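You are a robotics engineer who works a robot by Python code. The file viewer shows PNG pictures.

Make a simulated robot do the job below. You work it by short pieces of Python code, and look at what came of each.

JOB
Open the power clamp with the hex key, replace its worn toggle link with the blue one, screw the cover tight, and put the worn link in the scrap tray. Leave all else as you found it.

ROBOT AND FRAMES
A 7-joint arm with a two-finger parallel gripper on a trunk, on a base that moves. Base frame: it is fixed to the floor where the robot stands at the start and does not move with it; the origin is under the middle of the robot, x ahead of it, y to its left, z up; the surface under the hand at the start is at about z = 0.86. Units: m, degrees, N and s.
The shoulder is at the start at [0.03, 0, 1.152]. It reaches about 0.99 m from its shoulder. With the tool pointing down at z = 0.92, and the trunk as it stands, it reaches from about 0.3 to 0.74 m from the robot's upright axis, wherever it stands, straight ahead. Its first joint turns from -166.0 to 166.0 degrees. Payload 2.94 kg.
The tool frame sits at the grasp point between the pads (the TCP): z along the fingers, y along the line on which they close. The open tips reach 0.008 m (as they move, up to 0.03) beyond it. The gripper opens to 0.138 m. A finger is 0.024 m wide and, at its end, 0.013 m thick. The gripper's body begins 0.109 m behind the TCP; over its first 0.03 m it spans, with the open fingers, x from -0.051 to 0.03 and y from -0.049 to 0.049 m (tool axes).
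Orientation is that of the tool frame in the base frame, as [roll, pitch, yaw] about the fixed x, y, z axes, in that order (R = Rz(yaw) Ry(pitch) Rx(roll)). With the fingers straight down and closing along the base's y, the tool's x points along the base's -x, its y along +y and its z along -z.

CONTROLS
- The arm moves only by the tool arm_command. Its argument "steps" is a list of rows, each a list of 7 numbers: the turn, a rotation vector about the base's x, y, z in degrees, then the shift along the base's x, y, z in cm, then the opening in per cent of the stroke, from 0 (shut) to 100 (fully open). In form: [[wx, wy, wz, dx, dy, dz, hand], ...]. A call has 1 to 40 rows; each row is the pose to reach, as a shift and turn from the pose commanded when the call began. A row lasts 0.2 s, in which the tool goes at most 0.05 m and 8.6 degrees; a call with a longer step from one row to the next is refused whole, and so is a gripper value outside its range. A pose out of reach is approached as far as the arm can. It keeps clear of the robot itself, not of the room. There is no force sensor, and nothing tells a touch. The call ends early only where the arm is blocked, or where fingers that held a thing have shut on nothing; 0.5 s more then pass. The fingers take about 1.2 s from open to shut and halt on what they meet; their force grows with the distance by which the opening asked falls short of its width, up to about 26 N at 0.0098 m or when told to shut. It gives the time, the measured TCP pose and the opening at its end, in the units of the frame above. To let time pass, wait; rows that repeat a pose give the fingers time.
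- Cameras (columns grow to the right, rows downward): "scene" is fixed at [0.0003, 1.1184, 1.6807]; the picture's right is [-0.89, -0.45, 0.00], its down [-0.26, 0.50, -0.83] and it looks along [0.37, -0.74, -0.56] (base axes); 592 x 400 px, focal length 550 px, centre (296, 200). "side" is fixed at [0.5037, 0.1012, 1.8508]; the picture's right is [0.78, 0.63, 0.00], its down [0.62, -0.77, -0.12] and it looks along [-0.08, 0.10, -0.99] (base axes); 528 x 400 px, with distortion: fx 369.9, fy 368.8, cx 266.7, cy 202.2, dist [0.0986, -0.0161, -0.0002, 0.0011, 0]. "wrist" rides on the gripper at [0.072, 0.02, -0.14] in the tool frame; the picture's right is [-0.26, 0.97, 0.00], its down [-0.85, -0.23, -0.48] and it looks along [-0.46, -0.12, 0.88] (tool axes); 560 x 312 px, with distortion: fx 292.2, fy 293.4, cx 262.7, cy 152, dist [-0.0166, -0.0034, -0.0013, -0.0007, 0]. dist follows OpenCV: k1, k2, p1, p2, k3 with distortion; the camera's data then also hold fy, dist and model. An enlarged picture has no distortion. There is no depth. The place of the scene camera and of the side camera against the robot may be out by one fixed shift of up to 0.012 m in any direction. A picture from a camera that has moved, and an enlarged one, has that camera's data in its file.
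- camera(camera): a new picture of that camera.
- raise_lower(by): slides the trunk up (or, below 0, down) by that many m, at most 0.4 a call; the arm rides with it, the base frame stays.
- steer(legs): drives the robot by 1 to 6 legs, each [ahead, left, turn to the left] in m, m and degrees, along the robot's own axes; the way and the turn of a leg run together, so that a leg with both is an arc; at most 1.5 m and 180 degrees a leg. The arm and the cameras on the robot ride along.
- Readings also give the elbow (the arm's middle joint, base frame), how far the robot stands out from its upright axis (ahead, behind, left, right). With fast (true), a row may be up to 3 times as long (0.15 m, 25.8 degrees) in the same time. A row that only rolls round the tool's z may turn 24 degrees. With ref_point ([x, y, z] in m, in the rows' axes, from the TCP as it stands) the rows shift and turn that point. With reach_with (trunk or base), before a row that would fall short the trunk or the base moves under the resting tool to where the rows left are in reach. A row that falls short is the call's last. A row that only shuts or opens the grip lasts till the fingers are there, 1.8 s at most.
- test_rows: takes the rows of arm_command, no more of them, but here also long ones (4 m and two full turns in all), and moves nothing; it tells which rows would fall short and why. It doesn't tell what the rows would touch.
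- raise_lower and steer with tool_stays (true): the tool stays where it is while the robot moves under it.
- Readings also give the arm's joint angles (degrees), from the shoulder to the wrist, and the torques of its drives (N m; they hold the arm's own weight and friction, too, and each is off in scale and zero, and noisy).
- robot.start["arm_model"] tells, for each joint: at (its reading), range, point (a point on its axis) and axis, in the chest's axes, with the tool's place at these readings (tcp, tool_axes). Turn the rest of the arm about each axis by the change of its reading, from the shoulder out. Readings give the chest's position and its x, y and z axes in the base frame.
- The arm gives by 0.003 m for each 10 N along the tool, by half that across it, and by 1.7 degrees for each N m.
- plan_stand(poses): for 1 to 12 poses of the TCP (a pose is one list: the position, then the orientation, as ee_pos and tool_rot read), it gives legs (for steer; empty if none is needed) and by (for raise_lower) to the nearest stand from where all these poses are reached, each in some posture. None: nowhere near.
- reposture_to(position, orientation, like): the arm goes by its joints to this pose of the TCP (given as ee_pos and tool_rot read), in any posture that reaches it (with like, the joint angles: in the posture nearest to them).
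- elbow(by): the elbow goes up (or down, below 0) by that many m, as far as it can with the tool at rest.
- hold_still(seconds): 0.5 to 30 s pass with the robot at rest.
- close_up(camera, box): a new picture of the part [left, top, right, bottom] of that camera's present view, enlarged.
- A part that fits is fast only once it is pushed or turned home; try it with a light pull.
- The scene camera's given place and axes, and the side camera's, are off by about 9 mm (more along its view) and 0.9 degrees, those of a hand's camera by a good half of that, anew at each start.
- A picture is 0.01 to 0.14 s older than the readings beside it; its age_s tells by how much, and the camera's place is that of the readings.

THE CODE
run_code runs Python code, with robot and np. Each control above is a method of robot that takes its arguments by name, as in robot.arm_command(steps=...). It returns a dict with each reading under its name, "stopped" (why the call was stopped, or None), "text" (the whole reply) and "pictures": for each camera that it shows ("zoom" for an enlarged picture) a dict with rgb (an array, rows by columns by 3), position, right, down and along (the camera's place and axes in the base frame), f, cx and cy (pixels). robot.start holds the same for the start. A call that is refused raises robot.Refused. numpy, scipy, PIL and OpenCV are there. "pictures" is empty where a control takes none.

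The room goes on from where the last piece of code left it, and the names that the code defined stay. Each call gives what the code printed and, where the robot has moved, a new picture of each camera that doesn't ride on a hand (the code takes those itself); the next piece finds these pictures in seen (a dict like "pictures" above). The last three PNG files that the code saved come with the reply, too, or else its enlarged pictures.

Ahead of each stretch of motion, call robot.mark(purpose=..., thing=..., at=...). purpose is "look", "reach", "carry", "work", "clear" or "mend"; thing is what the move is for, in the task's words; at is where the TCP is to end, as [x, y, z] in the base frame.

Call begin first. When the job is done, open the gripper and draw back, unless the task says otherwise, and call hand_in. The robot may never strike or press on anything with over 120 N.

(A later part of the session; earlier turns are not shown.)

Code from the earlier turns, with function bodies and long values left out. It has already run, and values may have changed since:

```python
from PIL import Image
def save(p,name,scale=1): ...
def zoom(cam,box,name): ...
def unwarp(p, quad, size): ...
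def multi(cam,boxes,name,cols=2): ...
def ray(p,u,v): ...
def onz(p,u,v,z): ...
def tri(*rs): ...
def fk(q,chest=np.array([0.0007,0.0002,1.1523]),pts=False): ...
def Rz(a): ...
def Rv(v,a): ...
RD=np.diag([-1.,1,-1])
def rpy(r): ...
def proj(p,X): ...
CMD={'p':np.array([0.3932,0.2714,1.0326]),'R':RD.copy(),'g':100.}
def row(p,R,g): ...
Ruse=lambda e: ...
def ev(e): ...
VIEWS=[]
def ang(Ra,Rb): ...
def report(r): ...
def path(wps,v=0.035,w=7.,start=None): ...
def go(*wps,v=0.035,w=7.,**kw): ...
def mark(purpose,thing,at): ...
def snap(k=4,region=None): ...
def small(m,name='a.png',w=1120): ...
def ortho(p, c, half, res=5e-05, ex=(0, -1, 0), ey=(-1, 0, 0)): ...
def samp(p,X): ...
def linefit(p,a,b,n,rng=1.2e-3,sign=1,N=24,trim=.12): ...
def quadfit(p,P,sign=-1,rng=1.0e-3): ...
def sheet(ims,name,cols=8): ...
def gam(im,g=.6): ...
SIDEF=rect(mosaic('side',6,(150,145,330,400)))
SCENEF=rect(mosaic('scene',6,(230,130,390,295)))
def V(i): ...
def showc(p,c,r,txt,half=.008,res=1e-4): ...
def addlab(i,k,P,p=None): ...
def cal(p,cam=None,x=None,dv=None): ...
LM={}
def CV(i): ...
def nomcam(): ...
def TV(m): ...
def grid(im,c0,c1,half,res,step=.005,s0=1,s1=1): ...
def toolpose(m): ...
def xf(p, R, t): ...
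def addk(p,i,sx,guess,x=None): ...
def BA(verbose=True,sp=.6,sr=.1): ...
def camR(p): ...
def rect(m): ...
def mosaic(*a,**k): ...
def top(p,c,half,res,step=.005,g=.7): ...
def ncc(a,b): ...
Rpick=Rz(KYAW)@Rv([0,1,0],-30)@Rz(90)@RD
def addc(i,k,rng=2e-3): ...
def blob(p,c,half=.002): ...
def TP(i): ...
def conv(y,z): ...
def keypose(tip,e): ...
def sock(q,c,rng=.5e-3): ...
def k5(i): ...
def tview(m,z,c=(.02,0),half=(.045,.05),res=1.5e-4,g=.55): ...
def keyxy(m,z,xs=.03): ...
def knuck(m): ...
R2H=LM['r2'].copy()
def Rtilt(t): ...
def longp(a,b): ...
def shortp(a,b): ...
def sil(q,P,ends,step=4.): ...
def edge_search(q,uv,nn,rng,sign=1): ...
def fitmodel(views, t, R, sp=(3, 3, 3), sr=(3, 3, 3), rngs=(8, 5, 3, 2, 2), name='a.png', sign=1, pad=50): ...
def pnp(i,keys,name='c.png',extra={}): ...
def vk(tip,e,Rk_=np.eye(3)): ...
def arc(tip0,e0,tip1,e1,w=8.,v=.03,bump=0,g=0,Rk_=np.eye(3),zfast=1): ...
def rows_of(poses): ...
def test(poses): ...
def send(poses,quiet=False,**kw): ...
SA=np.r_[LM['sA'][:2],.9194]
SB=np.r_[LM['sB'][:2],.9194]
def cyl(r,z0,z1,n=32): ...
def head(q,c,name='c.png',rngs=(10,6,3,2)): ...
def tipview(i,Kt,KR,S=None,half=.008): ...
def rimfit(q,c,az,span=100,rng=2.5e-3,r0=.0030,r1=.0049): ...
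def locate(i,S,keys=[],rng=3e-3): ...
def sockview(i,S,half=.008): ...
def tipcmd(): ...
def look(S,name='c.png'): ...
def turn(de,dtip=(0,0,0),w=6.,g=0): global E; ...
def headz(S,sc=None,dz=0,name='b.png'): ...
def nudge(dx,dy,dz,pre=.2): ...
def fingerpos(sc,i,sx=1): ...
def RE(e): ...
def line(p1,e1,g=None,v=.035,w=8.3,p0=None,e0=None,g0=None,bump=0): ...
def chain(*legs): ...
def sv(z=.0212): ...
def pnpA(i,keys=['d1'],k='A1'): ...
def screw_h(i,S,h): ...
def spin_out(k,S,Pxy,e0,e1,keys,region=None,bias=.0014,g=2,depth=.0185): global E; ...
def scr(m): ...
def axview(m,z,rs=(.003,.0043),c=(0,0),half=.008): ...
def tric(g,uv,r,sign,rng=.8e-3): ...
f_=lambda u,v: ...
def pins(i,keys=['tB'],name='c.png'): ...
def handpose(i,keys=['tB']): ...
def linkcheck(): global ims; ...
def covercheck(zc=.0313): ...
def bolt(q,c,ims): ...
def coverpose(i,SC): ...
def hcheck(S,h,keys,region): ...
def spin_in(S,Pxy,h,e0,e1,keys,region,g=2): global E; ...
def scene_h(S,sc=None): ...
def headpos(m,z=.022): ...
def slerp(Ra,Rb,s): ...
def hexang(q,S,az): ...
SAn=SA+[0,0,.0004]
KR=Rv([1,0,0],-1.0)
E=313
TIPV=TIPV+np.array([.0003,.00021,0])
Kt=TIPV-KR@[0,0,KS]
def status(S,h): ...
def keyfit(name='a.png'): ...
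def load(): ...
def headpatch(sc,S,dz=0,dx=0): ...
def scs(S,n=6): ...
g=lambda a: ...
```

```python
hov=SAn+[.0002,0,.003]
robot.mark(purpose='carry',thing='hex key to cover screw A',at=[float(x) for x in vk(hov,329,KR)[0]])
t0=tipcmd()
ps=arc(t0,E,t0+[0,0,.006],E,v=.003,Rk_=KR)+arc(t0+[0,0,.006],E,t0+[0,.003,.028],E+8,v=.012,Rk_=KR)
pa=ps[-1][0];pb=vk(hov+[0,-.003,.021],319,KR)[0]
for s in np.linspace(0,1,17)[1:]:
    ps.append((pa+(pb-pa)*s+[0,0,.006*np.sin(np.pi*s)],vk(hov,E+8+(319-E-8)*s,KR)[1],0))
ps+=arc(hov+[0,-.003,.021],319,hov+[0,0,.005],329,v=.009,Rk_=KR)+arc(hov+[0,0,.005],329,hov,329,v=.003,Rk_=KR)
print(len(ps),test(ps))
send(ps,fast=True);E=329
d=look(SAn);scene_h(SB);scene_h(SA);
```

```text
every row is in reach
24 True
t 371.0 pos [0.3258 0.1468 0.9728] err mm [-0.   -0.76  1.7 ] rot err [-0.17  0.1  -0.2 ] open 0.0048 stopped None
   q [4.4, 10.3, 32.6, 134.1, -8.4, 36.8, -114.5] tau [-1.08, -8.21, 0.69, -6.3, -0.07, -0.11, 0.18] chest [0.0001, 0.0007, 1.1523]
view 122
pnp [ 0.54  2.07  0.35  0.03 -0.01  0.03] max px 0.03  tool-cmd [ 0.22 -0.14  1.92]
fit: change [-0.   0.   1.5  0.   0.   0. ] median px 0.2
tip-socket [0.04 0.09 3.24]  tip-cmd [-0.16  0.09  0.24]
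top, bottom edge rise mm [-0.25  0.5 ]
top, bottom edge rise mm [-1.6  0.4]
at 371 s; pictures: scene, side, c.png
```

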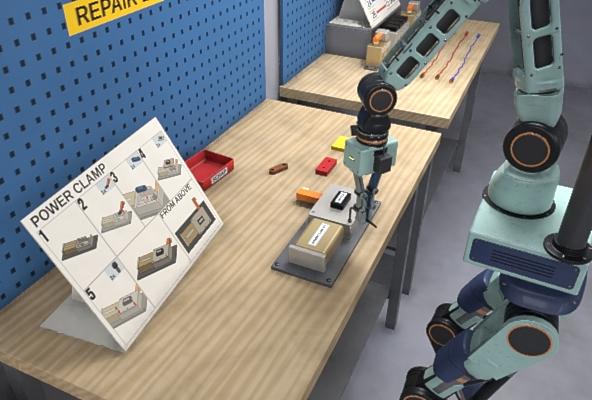

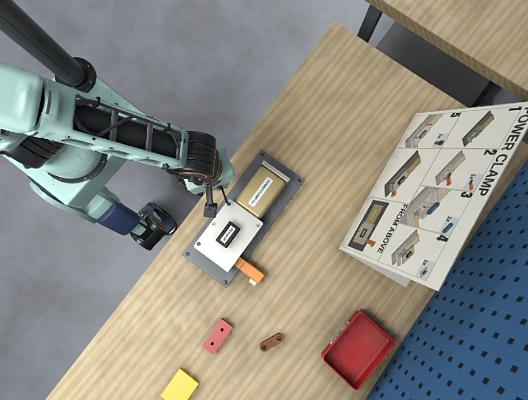

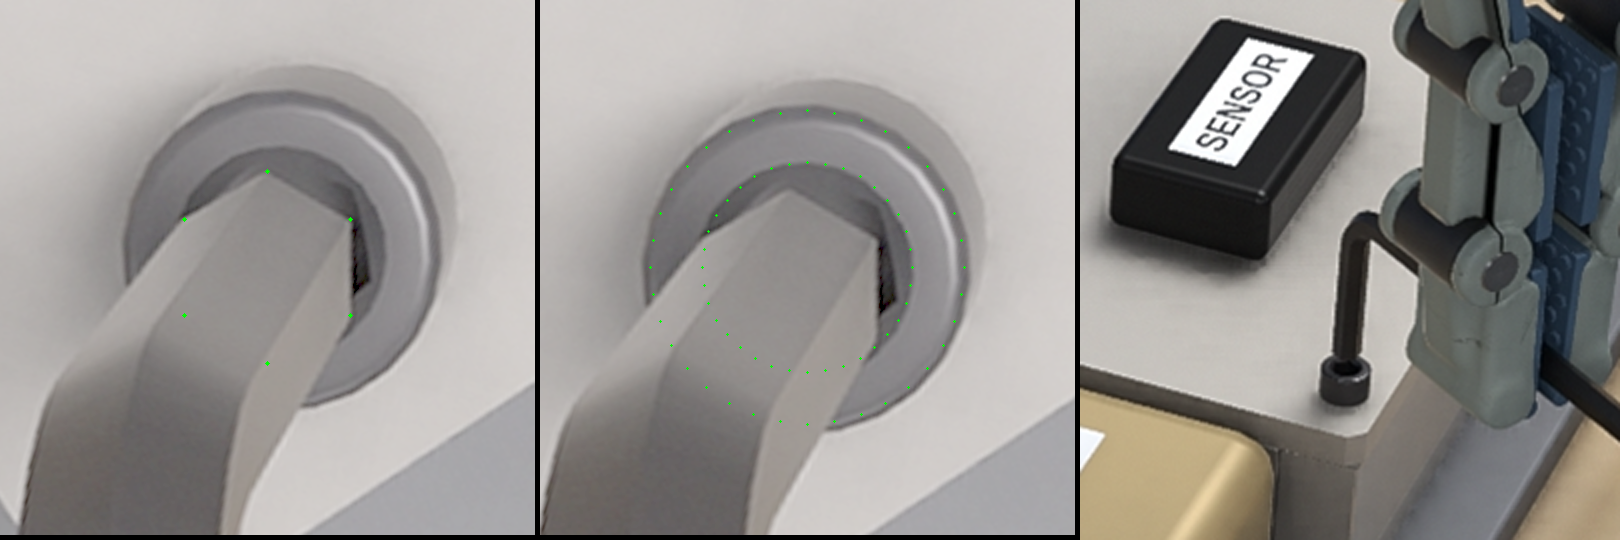

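```python
q=TV(122);tp=TIPV.copy();res=1e-5
im=gam(ortho(q,tp,.005,res,(0,1,0),(-1,0,0)),.6)
sc=VIEWS[122]['scene'];im2=gam(ortho(cal(sc),SA+[0,0,.0001],.005,res,(1,0,0),(0,-1,0)),.6)
Image.fromarray(np.hstack([im[:,:990],im2[:,:990]])).save('a.png')
R=TP(122)[1];print(np.degrees(np.arctan2(R[1,0],R[0,0]))%360)
```

```text
328.8367523695806
at 371 s; pictures: a.png
```

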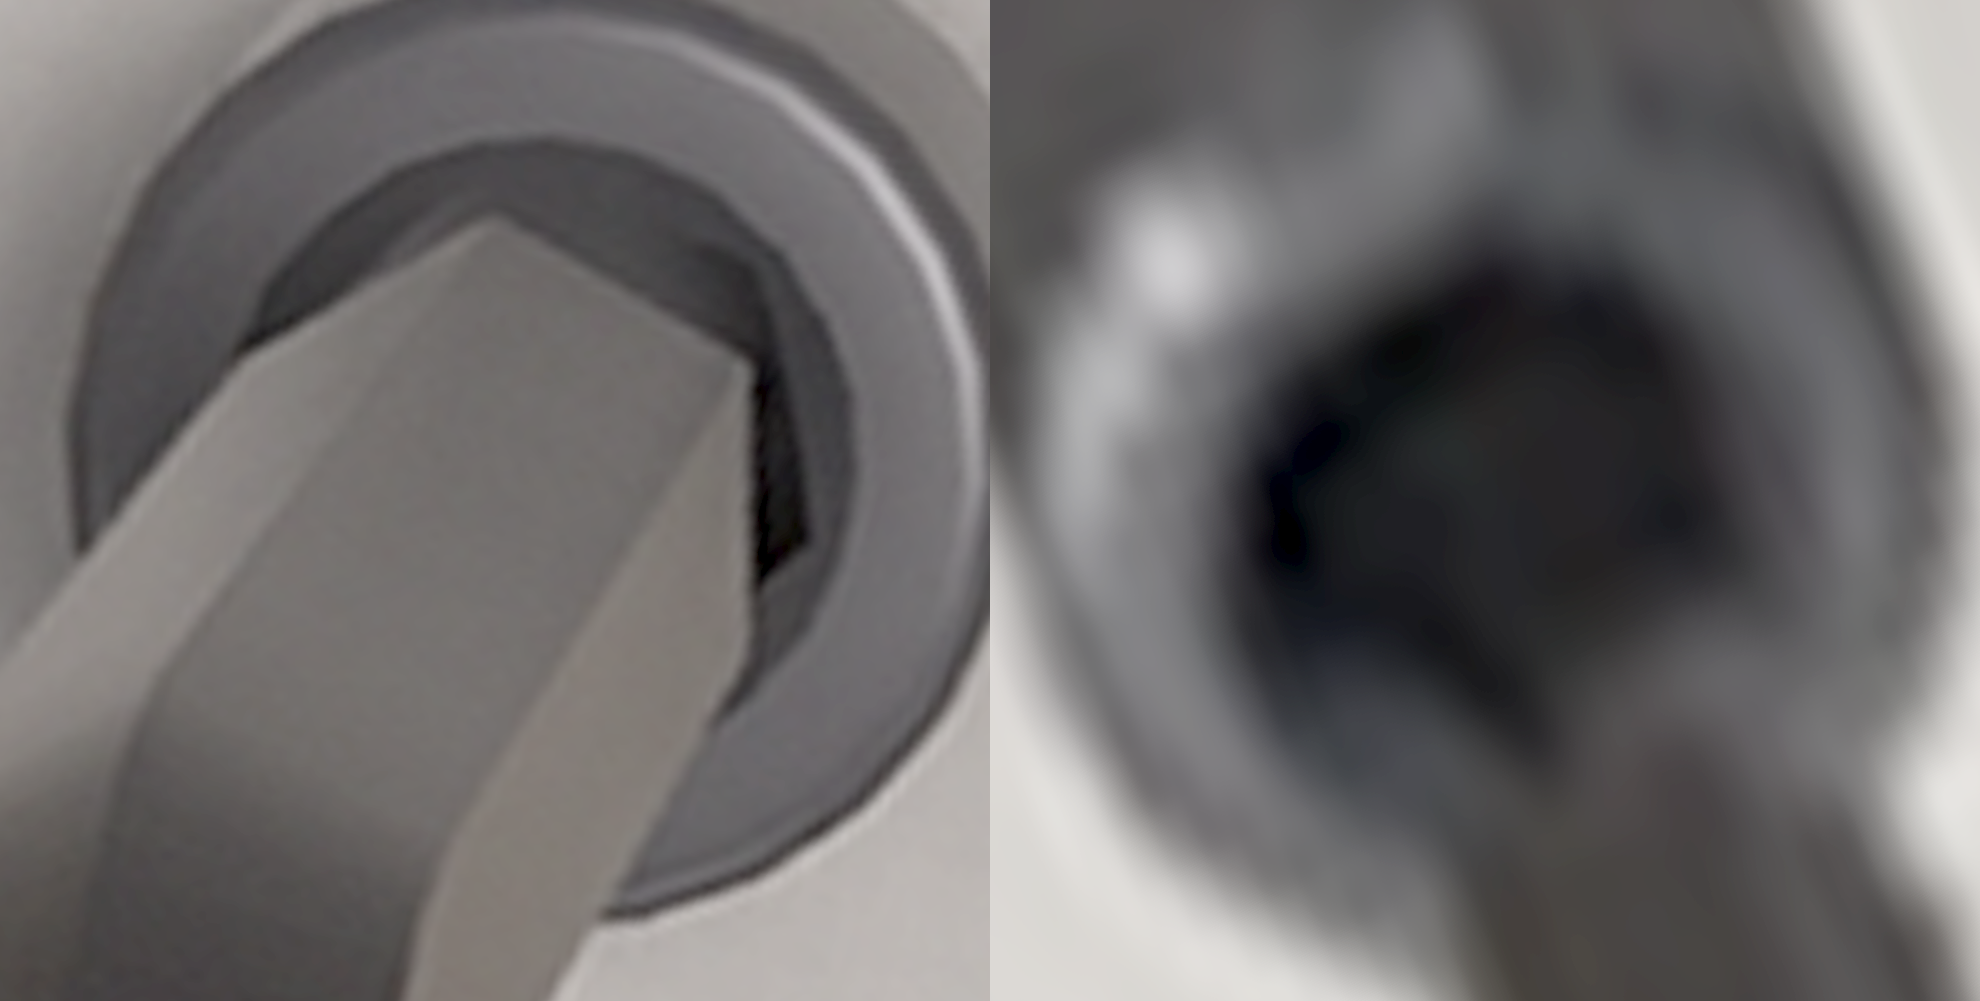

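```python
turn(10.7,(0,-.0001,-.002),w=4)
d=look(SAn)
```

```text
t 371.8 pos [0.3204 0.14   0.9695] err mm [-1.71  0.43  0.4 ] rot err [-0.03 -0.09 -0.1 ] open 0.0048 stopped None
   q [7.2, 9.8, 34.1, 135.8, -8.2, 35.5, -126.5] tau [-0.67, -8.21, 1.23, -6.12, 0.08, -0.04, 0.18] chest [0.0001, 0.0006, 1.1523]
view 123
pnp [-0.13  0.98  0.19  0.01 -0.    0.01] max px 0.01  tool-cmd [-0.47 -0.51 -0.66]
fit: change [-0.    0.    0.48  0.    0.    0.  ] median px 0.4
tip-socket [-0.23 -0.29 -0.13]  tip-cmd [-0.43 -0.19 -1.13]
at 372 s; pictures: scene, side, c.png
```

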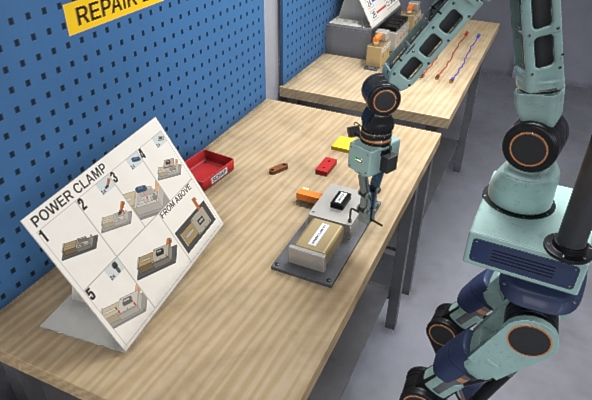

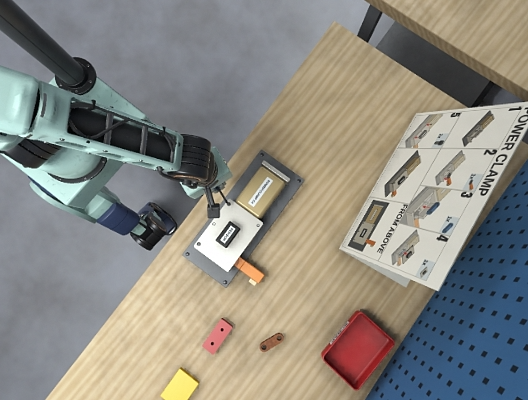

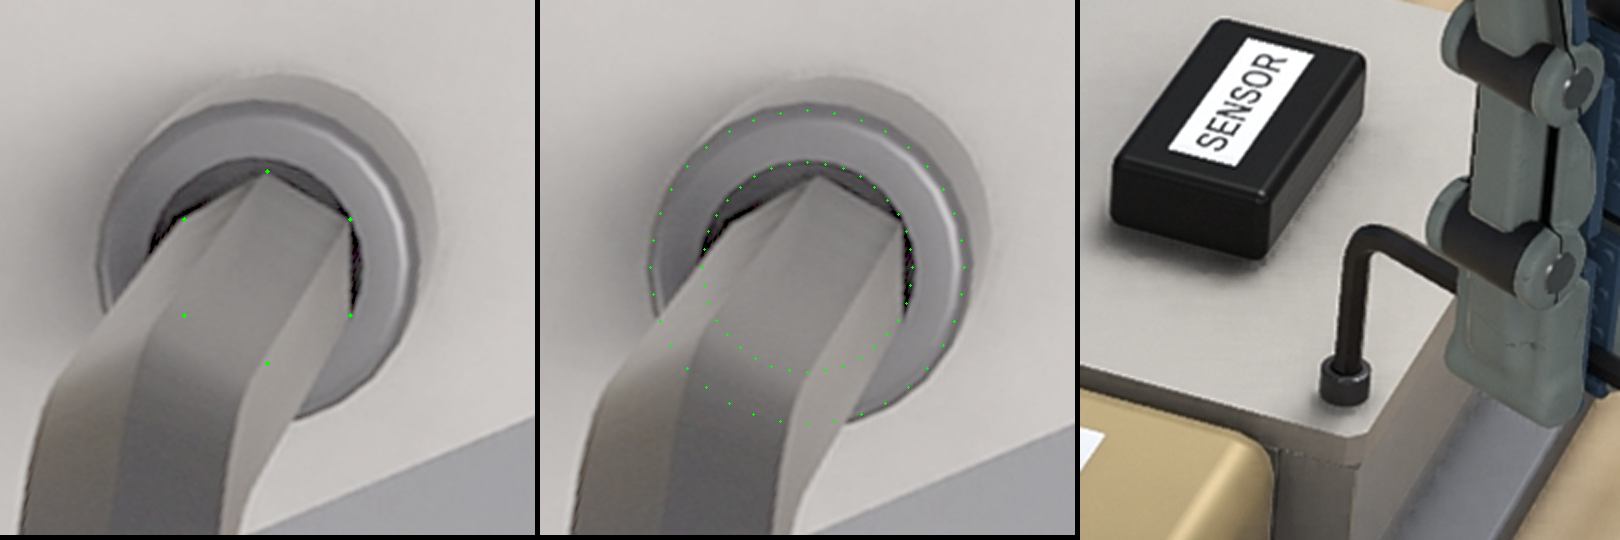

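```python
robot.mark(purpose='work',thing='hex key in cover screw A',at=[float(x) for x in CMD['p']-[0,0,.004]])
nudge(.25,.3,-3.9)
d=look(SAn)
```

```text
t 373.1 pos [0.3207 0.1401 0.966 ] err mm [-1.66  0.23  0.8 ] rot err [-0.03 -0.09 -0.2 ] open 0.0048 stopped None
   q [6.9, 10.4, 33.9, 135.9, -8.9, 34.8, -125.7] tau [-0.93, -7.44, 0.78, -5.77, 0.08, 0.17, 0.15] chest [0.0001, 0.0007, 1.1523]
view 124
pnp [-1.7   0.11  0.22  0.    0.02 -0.01] max px 0.02  tool-cmd [-0.46 -0.5  -0.2 ]
fit: change [-0.    0.    0.55  0.    0.    0.  ] median px 0.41
tip-socket [-0.07 -0.19 -3.65]  tip-cmd [-0.52 -0.39 -0.75]
at 373 s; pictures: scene, side, c.png
```

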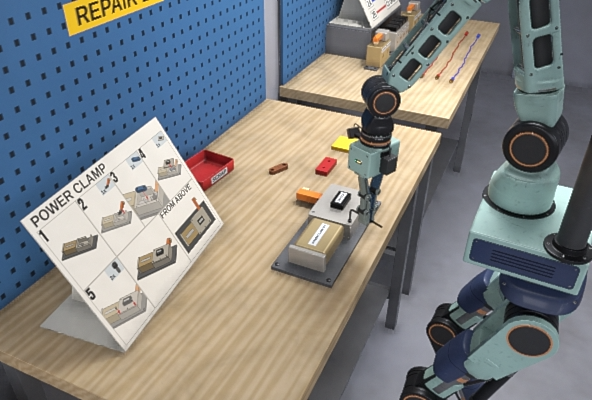

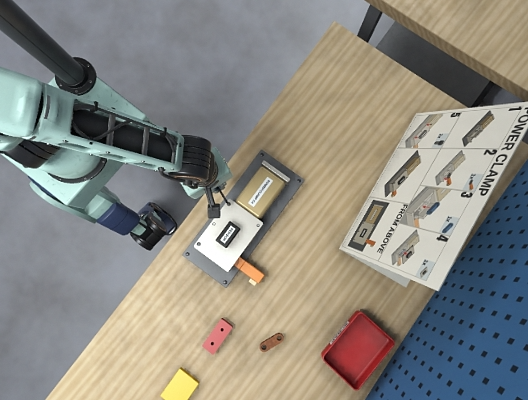

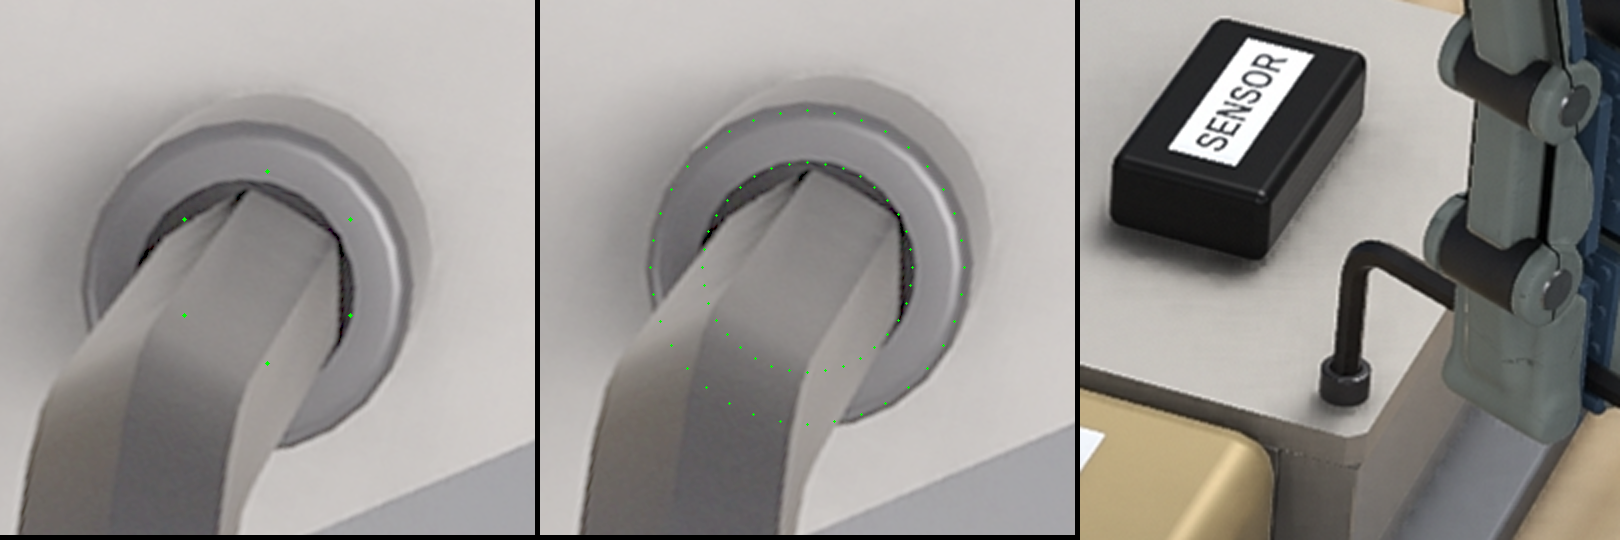

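```python
robot.mark(purpose='work',thing='cover screw A, tighten with hex key',at=[float(x) for x in vk(tipcmd(),86,KR)[0]])
turn(140-E,(-.0001,-.0002,-.0008),w=7)
load()
d=status(SA,-.0001)
```

```text
t 379.3 pos [0.4016 0.0945 0.9663] err mm [-0.75  0.25  1.9 ] rot err [-0.04 -0.36  0.  ] open 0.0048 stopped None
   q [-22.9, 17.1, -9.0, 123.8, 2.9, 39.9, 52.0] tau [-1.21, -11.37, -0.18, -5.44, 0.28, 0.66, 0.15] chest [0.0001, 0.0004, 1.1523]
view 125
fit: change [ 0.06  0.05 -0.   -0.67  0.   -0.12] median px 0.01
E 140.0 tau7 0.15 key yaw -0.12 open 0.0048
view 126
pnp [-2.49 -0.54 -0.04 -0.01  0.03  0.03] max px 0.03  tool-cmd [-0.86  0.41  0.56]
fit: change [-0.01  0.01  0.28 -0.    0.   -0.  ] median px 0.19
tip-socket [-0.24  0.17 -3.22]  tip-cmd [-0.59  0.17 -0.02]
top, bottom edge rise mm [-2.5  0. ]
at 379 s; pictures: scene, side, a.png, c.png
```

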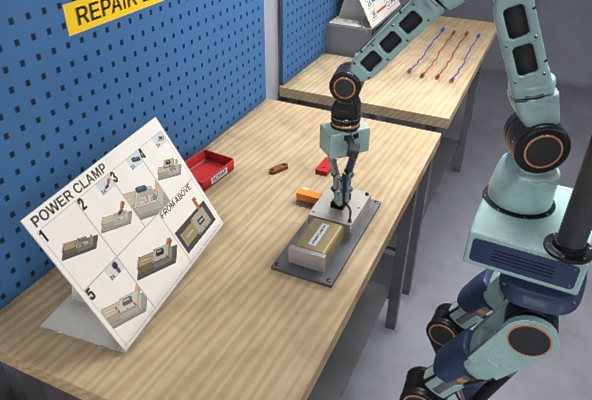

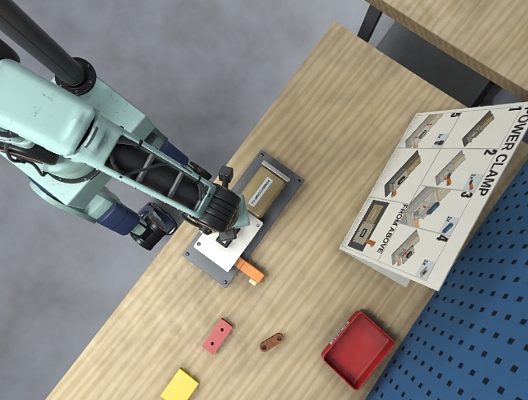

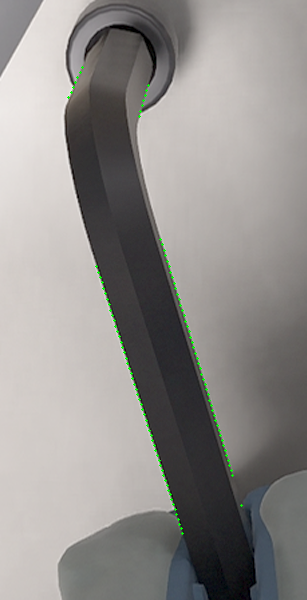

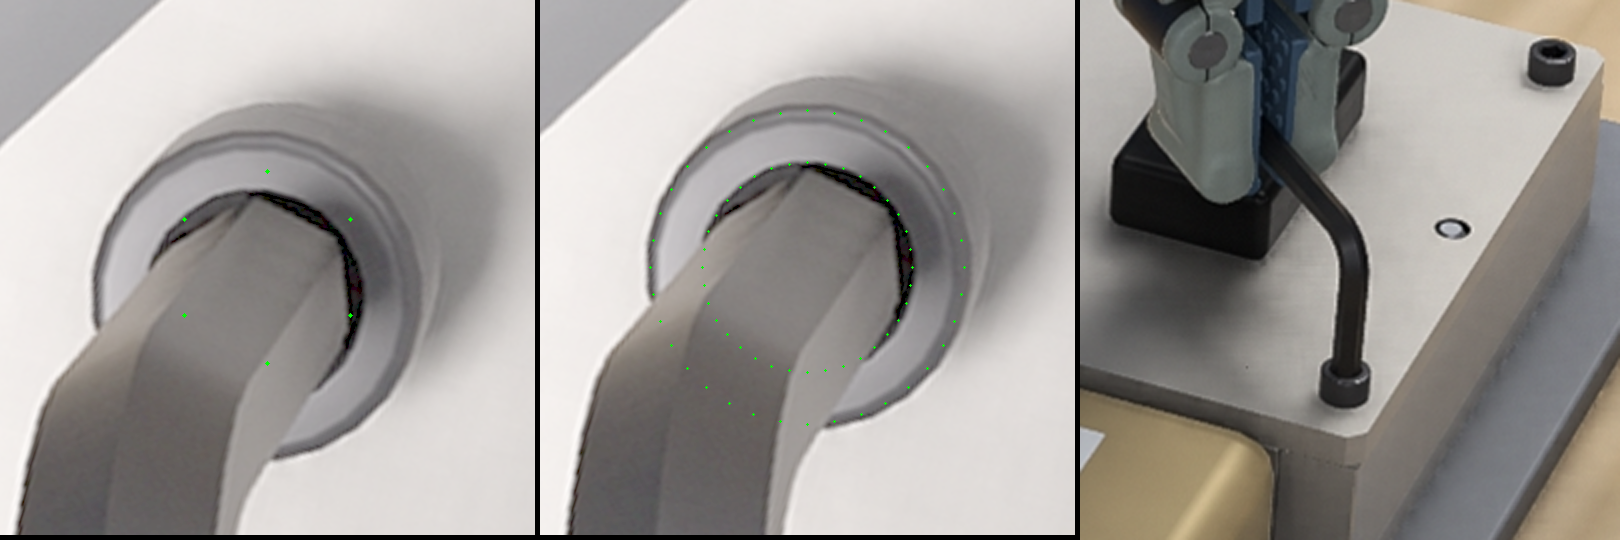

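```python
for de in (-42,-20):
    turn(de,(0,-.00005,-.0002 if de<-30 else -.00005),w=5)
    tq,yw=load()
    if tq>.7 or abs(yw)>1.8: break
d=status(SA,-.0002)
```

```text
t 381.4 pos [0.3727 0.0769 0.9651] err mm [-0.53 -0.77  0.9 ] rot err [ 0.13 -0.18  0.7 ] open 0.005 stopped None
   q [-28.2, 13.9, -17.0, 129.4, 6.7, 38.2, 87.6] tau [-1.21, -8.95, -0.72, -4.47, 0.28, 1.19, 0.48] chest [0.0002, 0.0006, 1.1522]
view 127
fit: change [ 0.04 -0.52 -0.   -0.3   0.   -0.85] median px 0.09
E 98.0 tau7 0.48 key yaw -0.85 open 0.005
t 382.6 pos [0.3574 0.0785 0.9652] err mm [0.39 0.48 1.05] rot err [ 0.02 -0.41  1.  ] open 0.005 stopped None
   q [-32.1, 12.0, -20.4, 132.4, 7.2, 37.1, 107.3] tau [-0.69, -7.79, -1.01, -3.24, 0.36, 1.89, 0.6] chest [0.0006, 0.0008, 1.1522]
view 128
fit: change [ 0.12 -0.94 -0.   -0.72 -0.   -1.41] median px 0.06
E 78.0 tau7 0.6 key yaw -1.41 open 0.005
view 129
pnp [-0.67  0.17  0.08  0.    0.01  0.01] max px 0.01  tool-cmd [ 1.46 -0.01 -0.35]
fit: change [ 0.   -0.    0.45 -0.    0.    0.  ] median px 0.82
tip-socket [ 1.05 -0.11 -4.21]  tip-cmd [ 0.7  -0.01 -0.86]
top, bottom edge rise mm [-2.5  -0.05]
at 383 s; pictures: scene, side, a.png, c.png
```

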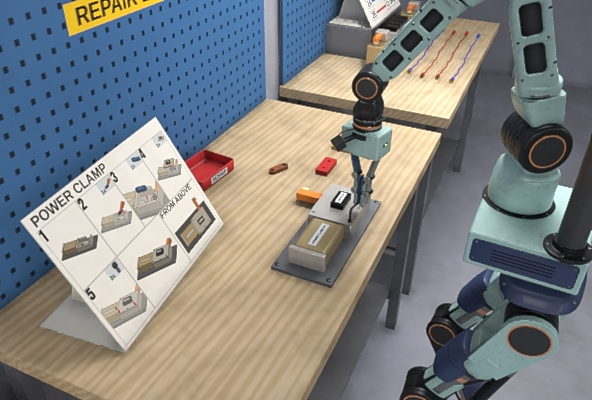

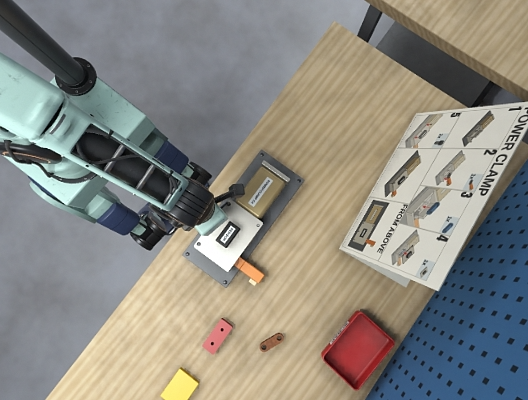

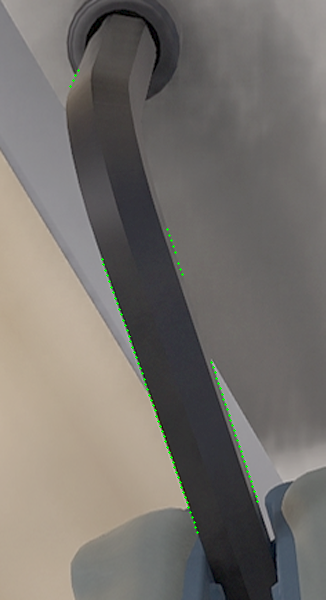

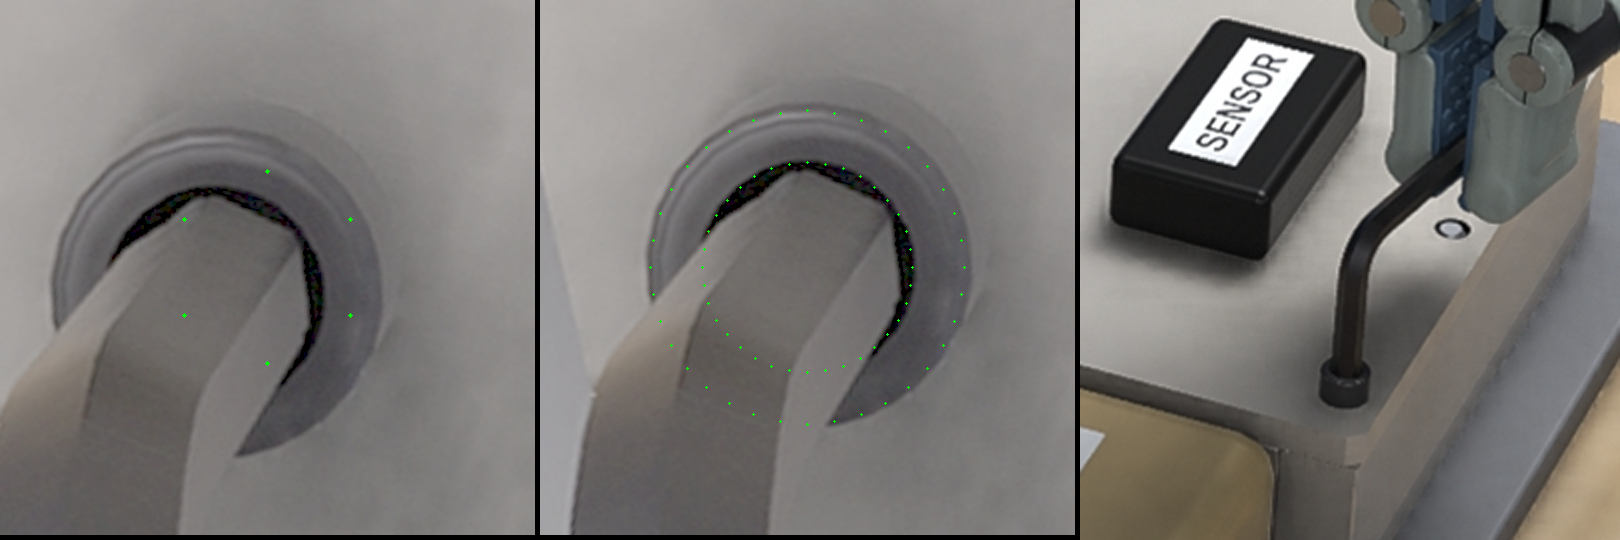

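```python
turn(-13,(0,0,0),w=4.4)
tq,yw=load()
turn(4.3+abs(yw),(0,0,0),w=3.4)
load()
d=status(SA,-.00025)
```

```text
t 383.6 pos [0.3494 0.0799 0.9651] err mm [ 2.46 -1.37  0.95] rot err [-0.38 -0.6   1.3 ] open 0.0055 stopped None
   q [-34.9, 10.8, -22.3, 134.0, 7.2, 36.4, 120.8] tau [-0.85, -8.22, -0.38, -1.92, 0.88, 2.16, 0.63] chest [0.0006, 0.0007, 1.1522]
view 130
fit: change [-1.   -1.68 -0.   -0.91 -0.   -2.31] median px 0.02
E 65.0 tau7 0.63 key yaw -2.31 open 0.0055
t 384.4 pos [0.3514 0.0792 0.9644] err mm [-0.56 -0.13  0.25] rot err [ 0.09 -0.03 -0.11] open 0.0048 stopped None
   q [-33.2, 11.5, -21.4, 133.2, 7.9, 37.2, 114.4] tau [-0.99, -8.26, -0.74, -5.67, -0.21, 0.34, 0.15] chest [0.0, 0.0008, 1.1523]
view 131
fit: change [ 2.9   0.14 -0.   -0.84  0.   -0.02] median px 0.16
E 71.60726015938116 tau7 0.15 key yaw -0.02 open 0.0048
view 132
pnp [-0.9   0.01  0.16  0.    0.01  0.01] max px 0.01  tool-cmd [-0.58  0.21 -0.46]
fit: change [ 0.01  0.01 -0.58 -0.    0.    0.  ] median px 0.2
tip-socket [-0.2   0.19 -3.19]  tip-cmd [-0.55  0.29  0.11]
top, bottom edge rise mm [-1.5  -0.05]
at 384 s; pictures: scene, side, a.png, c.png
```

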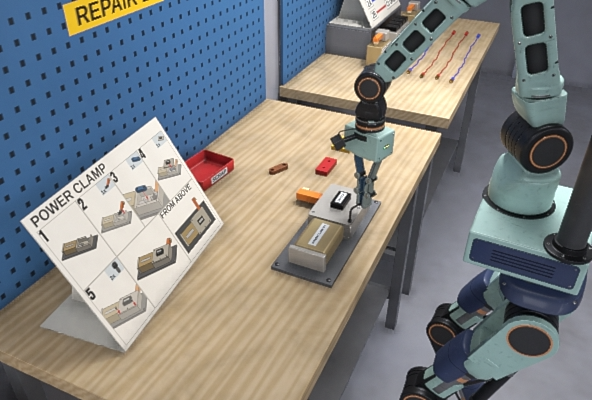

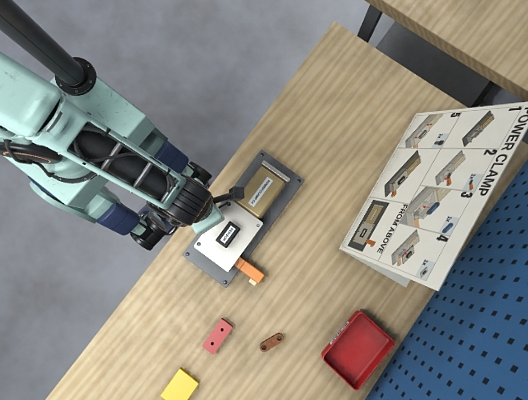

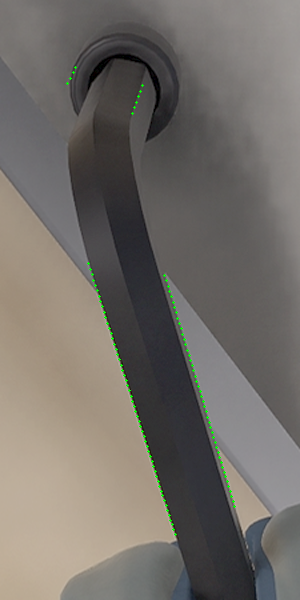

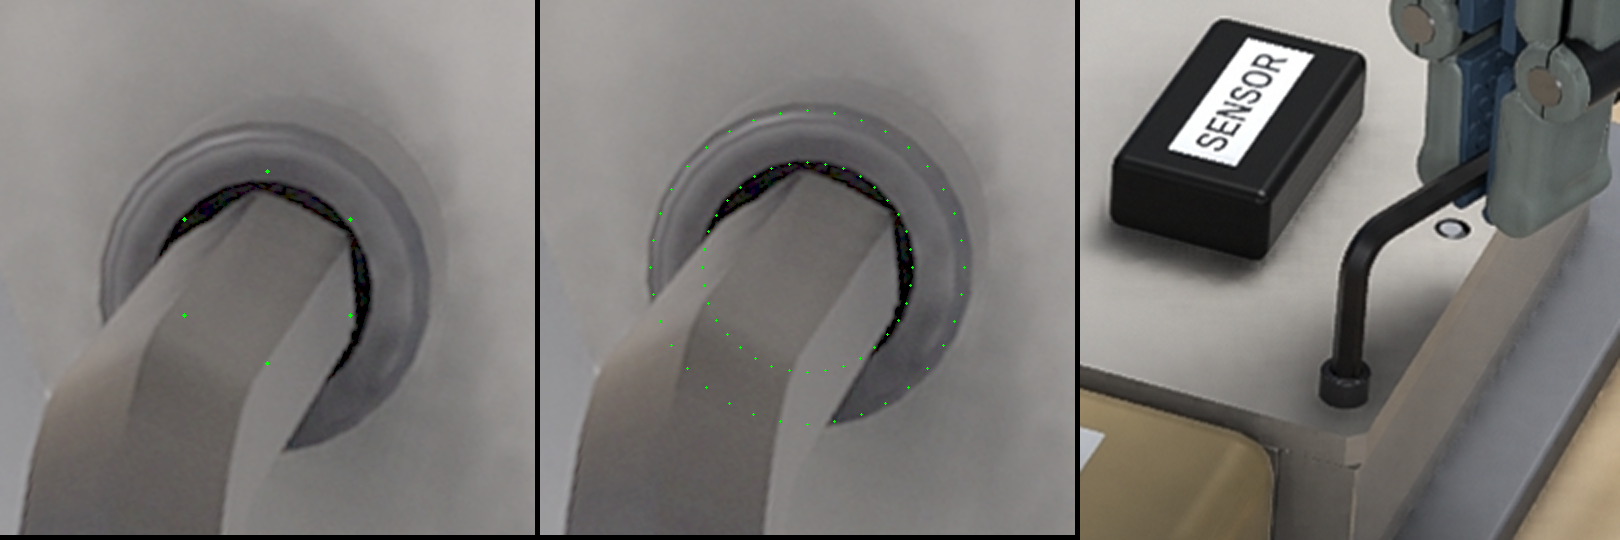

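```python
for j in range(0,22):
    p,R=VIEWS[j]['cmd'];r=VIEWS[j]['read']
    print(j,np.round(p,4),'z',np.round(R[:,2],3),'x',np.round(R[:,0],2),r['opening'],np.round(np.array(r['ee_pos'])-p,4),r['joint torques'][1])
def Rh(e,tau): return Rz(e+90)@Rv([0,1,0],tau)@Rz(90)@RD
print(np.round(Rh(272.3,-30)-Rpick,3), np.round(Rh(150,0)-RE(150),3))
t0=tipcmd()
for th in (150,165):
    tip=np.array([*R2H[:2],.8617]);u=np.array([np.cos(np.radians(th)),np.sin(np.radians(th)),0])
    G=tip+[0,0,.0275]-u*.064
    ps=[(*vk(t0+[0,0,.03],E,KR),0),(*vk(tip+[0,0,.08],th,KR),0),(*vk(tip,th,KR),0)]+[(G-Rh(th,t)[:,2]*.018,Rh(th,t),0) for t in (0,30,60)]
    ps+=[(ps[-1][0]+[0,0,.04],Rh(th,60),0),(np.array([.55,-.23,.95]),Rh((th+272)/2,15),0),(np.array([.528,-.25,.92]),Rpick,0),(np.array([.528,-.25,.893]),Rpick,0)]
    print(th,test(ps))
Image.fromarray(np.hstack([gam(ortho(cal(SIDEF),[.55,-.28,.8755],.07,2e-4),.8),gam(ortho(cal(SCENEF),[.55,-.28,.8755],.07,2e-4),.8)])).save('a.png')
```

```text
0 [0.3932 0.2714 1.0326] z [ 0.  0. -1.] x [-1.  0.  0.] 0.1378 [ 0.      0.0001 -0.0006] -13.68
1 [0.395 0.05  1.02 ] z [ 0.  0. -1.] x [-0.87 -0.5   0.  ] 0.1103 [-0.0009 -0.0014  0.0008] -10.38
2 [ 0.465 -0.21   0.985] z [ 0.309 -0.    -0.951] x [-0.36 -0.93 -0.12] 0.0683 [0.0011 0.0006 0.0001] -13.39
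3 [ 0.5205 -0.2502  0.9091] z [ 0.5    0.02  -0.866] x [ 0.04 -1.   -0.  ] 0.0152 [-0.      0.0002  0.0009] -15.99
4 [ 0.5273 -0.2484  0.8928] z [ 0.5    0.02  -0.866] x [ 0.04 -1.   -0.  ] 0.0051 [-0.0012  0.0004  0.0006] -15.88
5 [0.42   0.0626 0.9782] z [-0.767  0.403 -0.5  ] x [-0.46 -0.89  0.  ] 0.0 [0.0001 0.0005 0.0008] -21.15
6 [ 0.3802 -0.1717  0.895 ] z [ 0.  0. -1.] x [-0.44 -0.9   0.  ] 0.014 [-0.0007  0.0007  0.0001] -13.64
7 [ 0.3811 -0.1699  0.8875] z [ 0.  0. -1.] x [-0.44 -0.9   0.  ] 0.014 [-0.0006 -0.0002  0.0002] -12.95
8 [ 0.379  -0.1705  0.8833] z [ 0.  0. -1.] x [-0.47 -0.88  0.  ] 0.0137 [0.0013 0.0002 0.0043] -7.49
9 [ 0.379  -0.1705  0.8833] z [ 0.  0. -1.] x [-0.47 -0.88  0.  ] 0.0066 [-0.0025  0.0009  0.0049] -9.92
10 [ 0.378 -0.17   0.893] z [ 0.  0. -1.] x [-0.47 -0.88  0.  ] 0.0066 [-0.0007  0.0005  0.0016] -13.68
11 [ 0.5605 -0.2385  0.9075] z [ 0.  0. -1.] x [ 0.04 -1.    0.  ] 0.0066 [-0.0005 -0.0006 -0.0007] -21.6
12 [ 0.5699 -0.2211  0.8968] z [-0.5   -0.02  -0.866] x [ 0.04 -1.    0.  ] 0.0139 [0.0004 0.0009 0.0005] -25.32
13 [ 0.5688 -0.2211  0.8934] z [-0.5   -0.02  -0.866] x [ 0.04 -1.    0.  ] 0.0053 [ 0.0002 -0.0003  0.0003] -25.0
14 [ 0.5688 -0.2211  0.9014] z [-0.5   -0.02  -0.866] x [ 0.04 -1.    0.  ] 0.0053 [-0.0007  0.     -0.0005] -25.0
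15 [ 0.5505 -0.158   0.9352] z [ 0.182  0.007 -0.983] x [ 0.04 -1.   -0.  ] 0.0053 [-0.0002 -0.0009  0.0004] -17.34
16 [ 0.5306 -0.0808  0.9265] z [ 0.865  0.035 -0.5  ] x [ 0.04 -1.   -0.  ] 0.0053 [-0.0007  0.0009  0.0006] -11.8
17 [ 0.5286 -0.0814  0.918 ] z [ 0.865  0.035 -0.5  ] x [ 0.04 -1.   -0.  ] 0.0053 [-0.001   0.001   0.0015] -12.58
18 [ 0.529  -0.0819  0.903 ] z [ 0.865  0.035 -0.5  ] x [ 0.04 -1.   -0.  ] 0.0053 [-0.0019  0.0001  0.0006] -13.36
19 [ 0.5454 -0.0825  0.9089] z [ 0.  0. -1.] x [ 0.04 -1.    0.  ] 0.0227 [-0.0004  0.0007  0.0011] -18.57
20 [ 0.5456 -0.0845  0.9449] z [ 0.  0. -1.] x [ 0.04 -1.    0.  ] 0.0048 [-0.001   0.0004  0.0006] -18.22
21 [ 0.3488 -0.0414  0.9735] z [ 0.  0. -1.] x [0.46 0.89 0.  ] 0.0048 [ 0.0007 -0.0005 -0.0006] -5.8
[[-0.  0.  0.]
 [ 0.  0. -0.]
 [ 0.  0.  0.]] [[ 0.  0.  0.]
 [ 0. -0.  0.]
 [ 0.  0.  0.]]
every row is in reach
150 True
every row is in reach
165 True
at 384 s; pictures: scene, side, a.png
```

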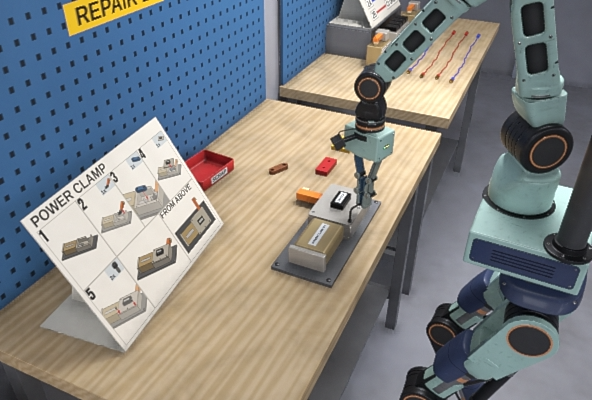

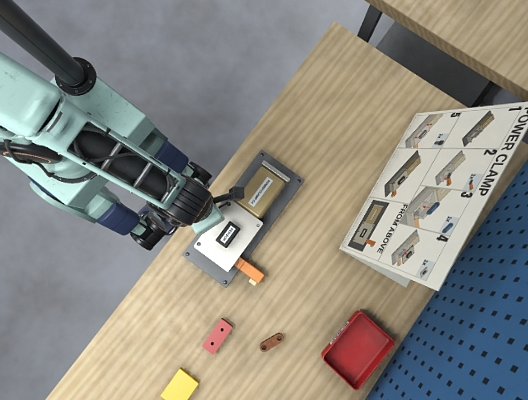

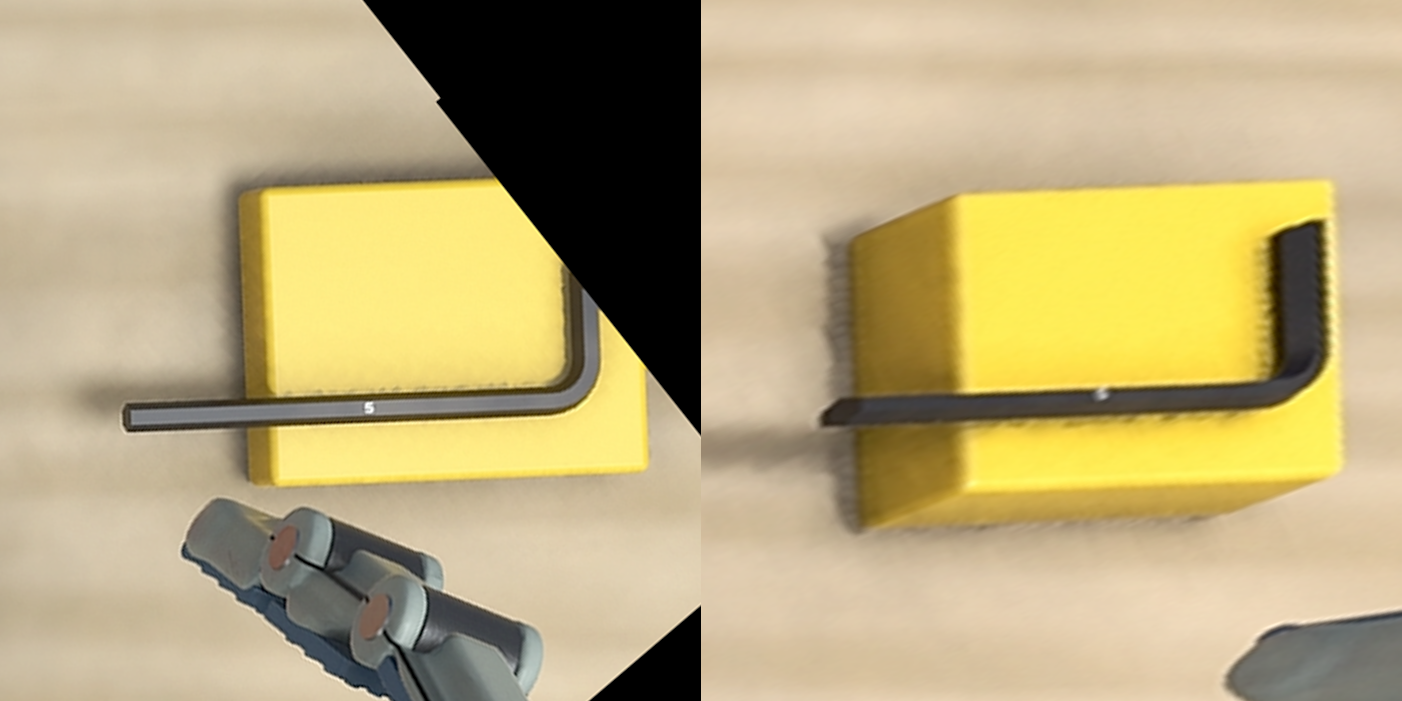

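```python
TH_=155
hov=np.array([*R2H[:2],.881])
robot.mark(purpose='carry',thing='hex key, to the red block for a regrip',at=[float(x) for x in vk(hov-[0,0,.019],TH_,KR)[0]])
t0=tipcmd();t1=t0+[.002,-.003,.029];t2=hov+[-.012,.018,.045]
ps=arc(t0,E,t0+[0,0,.006],E,v=.003,Rk_=KR)+arc(t0+[0,0,.006],E,t1,E+2,v=.012,Rk_=KR)
ps+=arc(t1,E+2,t2,TH_-5,w=7,v=.034,bump=.02,Rk_=KR)+arc(t2,TH_-5,hov+[0,0,.01],TH_,v=.022,Rk_=KR)+arc(hov+[0,0,.01],TH_,hov,TH_,v=.006,Rk_=KR)
print(len(ps),test(ps));print(np.round([p+R@TIPV for p,R,g in ps],3))
send(ps);E=TH_
m=snap(4,(120,0,400,200));i=len(VIEWS)-1
print({k:np.round(LM[k],4) for k in LM})
sheet([tipview(i,Kt,KR),scene_h(SA),scene_h(SB)],'b.png')
Image.fromarray(m['rgb']).save('a.png')
```

```text
every row is in reach
19 True
[[ 0.366  0.124  0.919]
 [ 0.366  0.124  0.922]
 [ 0.367  0.122  0.933]
 [ 0.368  0.121  0.945]
 [ 0.384  0.096  0.949]
 [ 0.399  0.071  0.952]
 [ 0.414  0.046  0.955]
 [ 0.43   0.021  0.956]
 [ 0.445 -0.004  0.956]
 [ 0.46  -0.029  0.954]
 [ 0.476 -0.054  0.951]
 [ 0.491 -0.079  0.946]
 [ 0.506 -0.104  0.94 ]
 [ 0.522 -0.129  0.933]
 [ 0.537 -0.154  0.926]
 [ 0.543 -0.163  0.909]
 [ 0.549 -0.172  0.891]
 [ 0.549 -0.172  0.886]
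 [ 0.549 -0.172  0.881]]
t 388.6 pos [ 0.5918 -0.1913  0.9291] err mm [ 0.14 -0.46 -0.2 ] rot err [-0.1   0.27 -0.1 ] open 0.0048 stopped None
   q [12.3, 47.5, -9.8, 77.5, 7.3, 55.8, 2.0] tau [-0.74, -21.31, -1.12, -7.63, -0.02, -0.03, 0.16] chest [0.0001, 0.0007, 1.1523]
view 133
{'P0': array([0.4017, 0.1564, 0.9128]), 'P1': array([0.3984, 0.2406, 0.9127]), 'P2': array([0.4164, 0.2412, 0.9127]), 'P3': array([0.4198, 0.1572, 0.9129]), 'S0': array([0.4084, 0.0412, 0.9309]), 'S1': array([0.4067, 0.0853, 0.9308]), 'S2': array([0.4208, 0.0859, 0.9308]), 'S3': array([0.4225, 0.0418, 0.9309]), 'd1': array([0.3686, 0.0617, 0.9134]), 'd2': array([0.4582, 0.1274, 0.9135]), 'l1': array([ 0.6832, -0.0134,  0.8731]), 'r2': array([ 0.5491, -0.1715,  0.8769]), 'k5': array([ 0.5384, -0.2819,  0.88  ]), 'sA': array([0.3659, 0.1239, 0.9192]), 'sB': array([ 0.3708, -0.0001,  0.9195]), 'r1': array([ 0.5475, -0.1315,  0.8769]), 'hB': array([ 0.3708, -0.0001,  0.9194]), 'hA': array([0.3659, 0.1239, 0.9194]), '_': array([0.3659, 0.1239, 0.9192]), 'A1': array([0.3659, 0.1239, 0.92  ]), 'oB': array([ 0.371 , -0.0003,  0.9135]), 'tB': array([ 0.3708, -0.0001,  0.9064]), 'tA': array([0.3659, 0.1239, 0.9064]), 'p1': array([0.4058, 0.0433, 0.9054]), 'p2': array([0.4036, 0.0873, 0.9054]), 'l2': array([0.7186, 0.0128, 0.8731]), 'pv': array([0.4302, 0.0222, 0.9012]), 'C0': array([0.549 , 0.1228, 0.8856]), 'C1': array([0.5472, 0.1669, 0.8855]), 'C2': array([0.5613, 0.1675, 0.8855]), 'C3': array([0.563 , 0.1234, 0.8856]), 'bolt': array([ 0.3574, -0.0421,  0.8709])}
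top, bottom edge rise mm [-0.05 -0.05]
top, bottom edge rise mm [-0.05 -0.1 ]
at 389 s; pictures: scene, side, b.png, a.png
```

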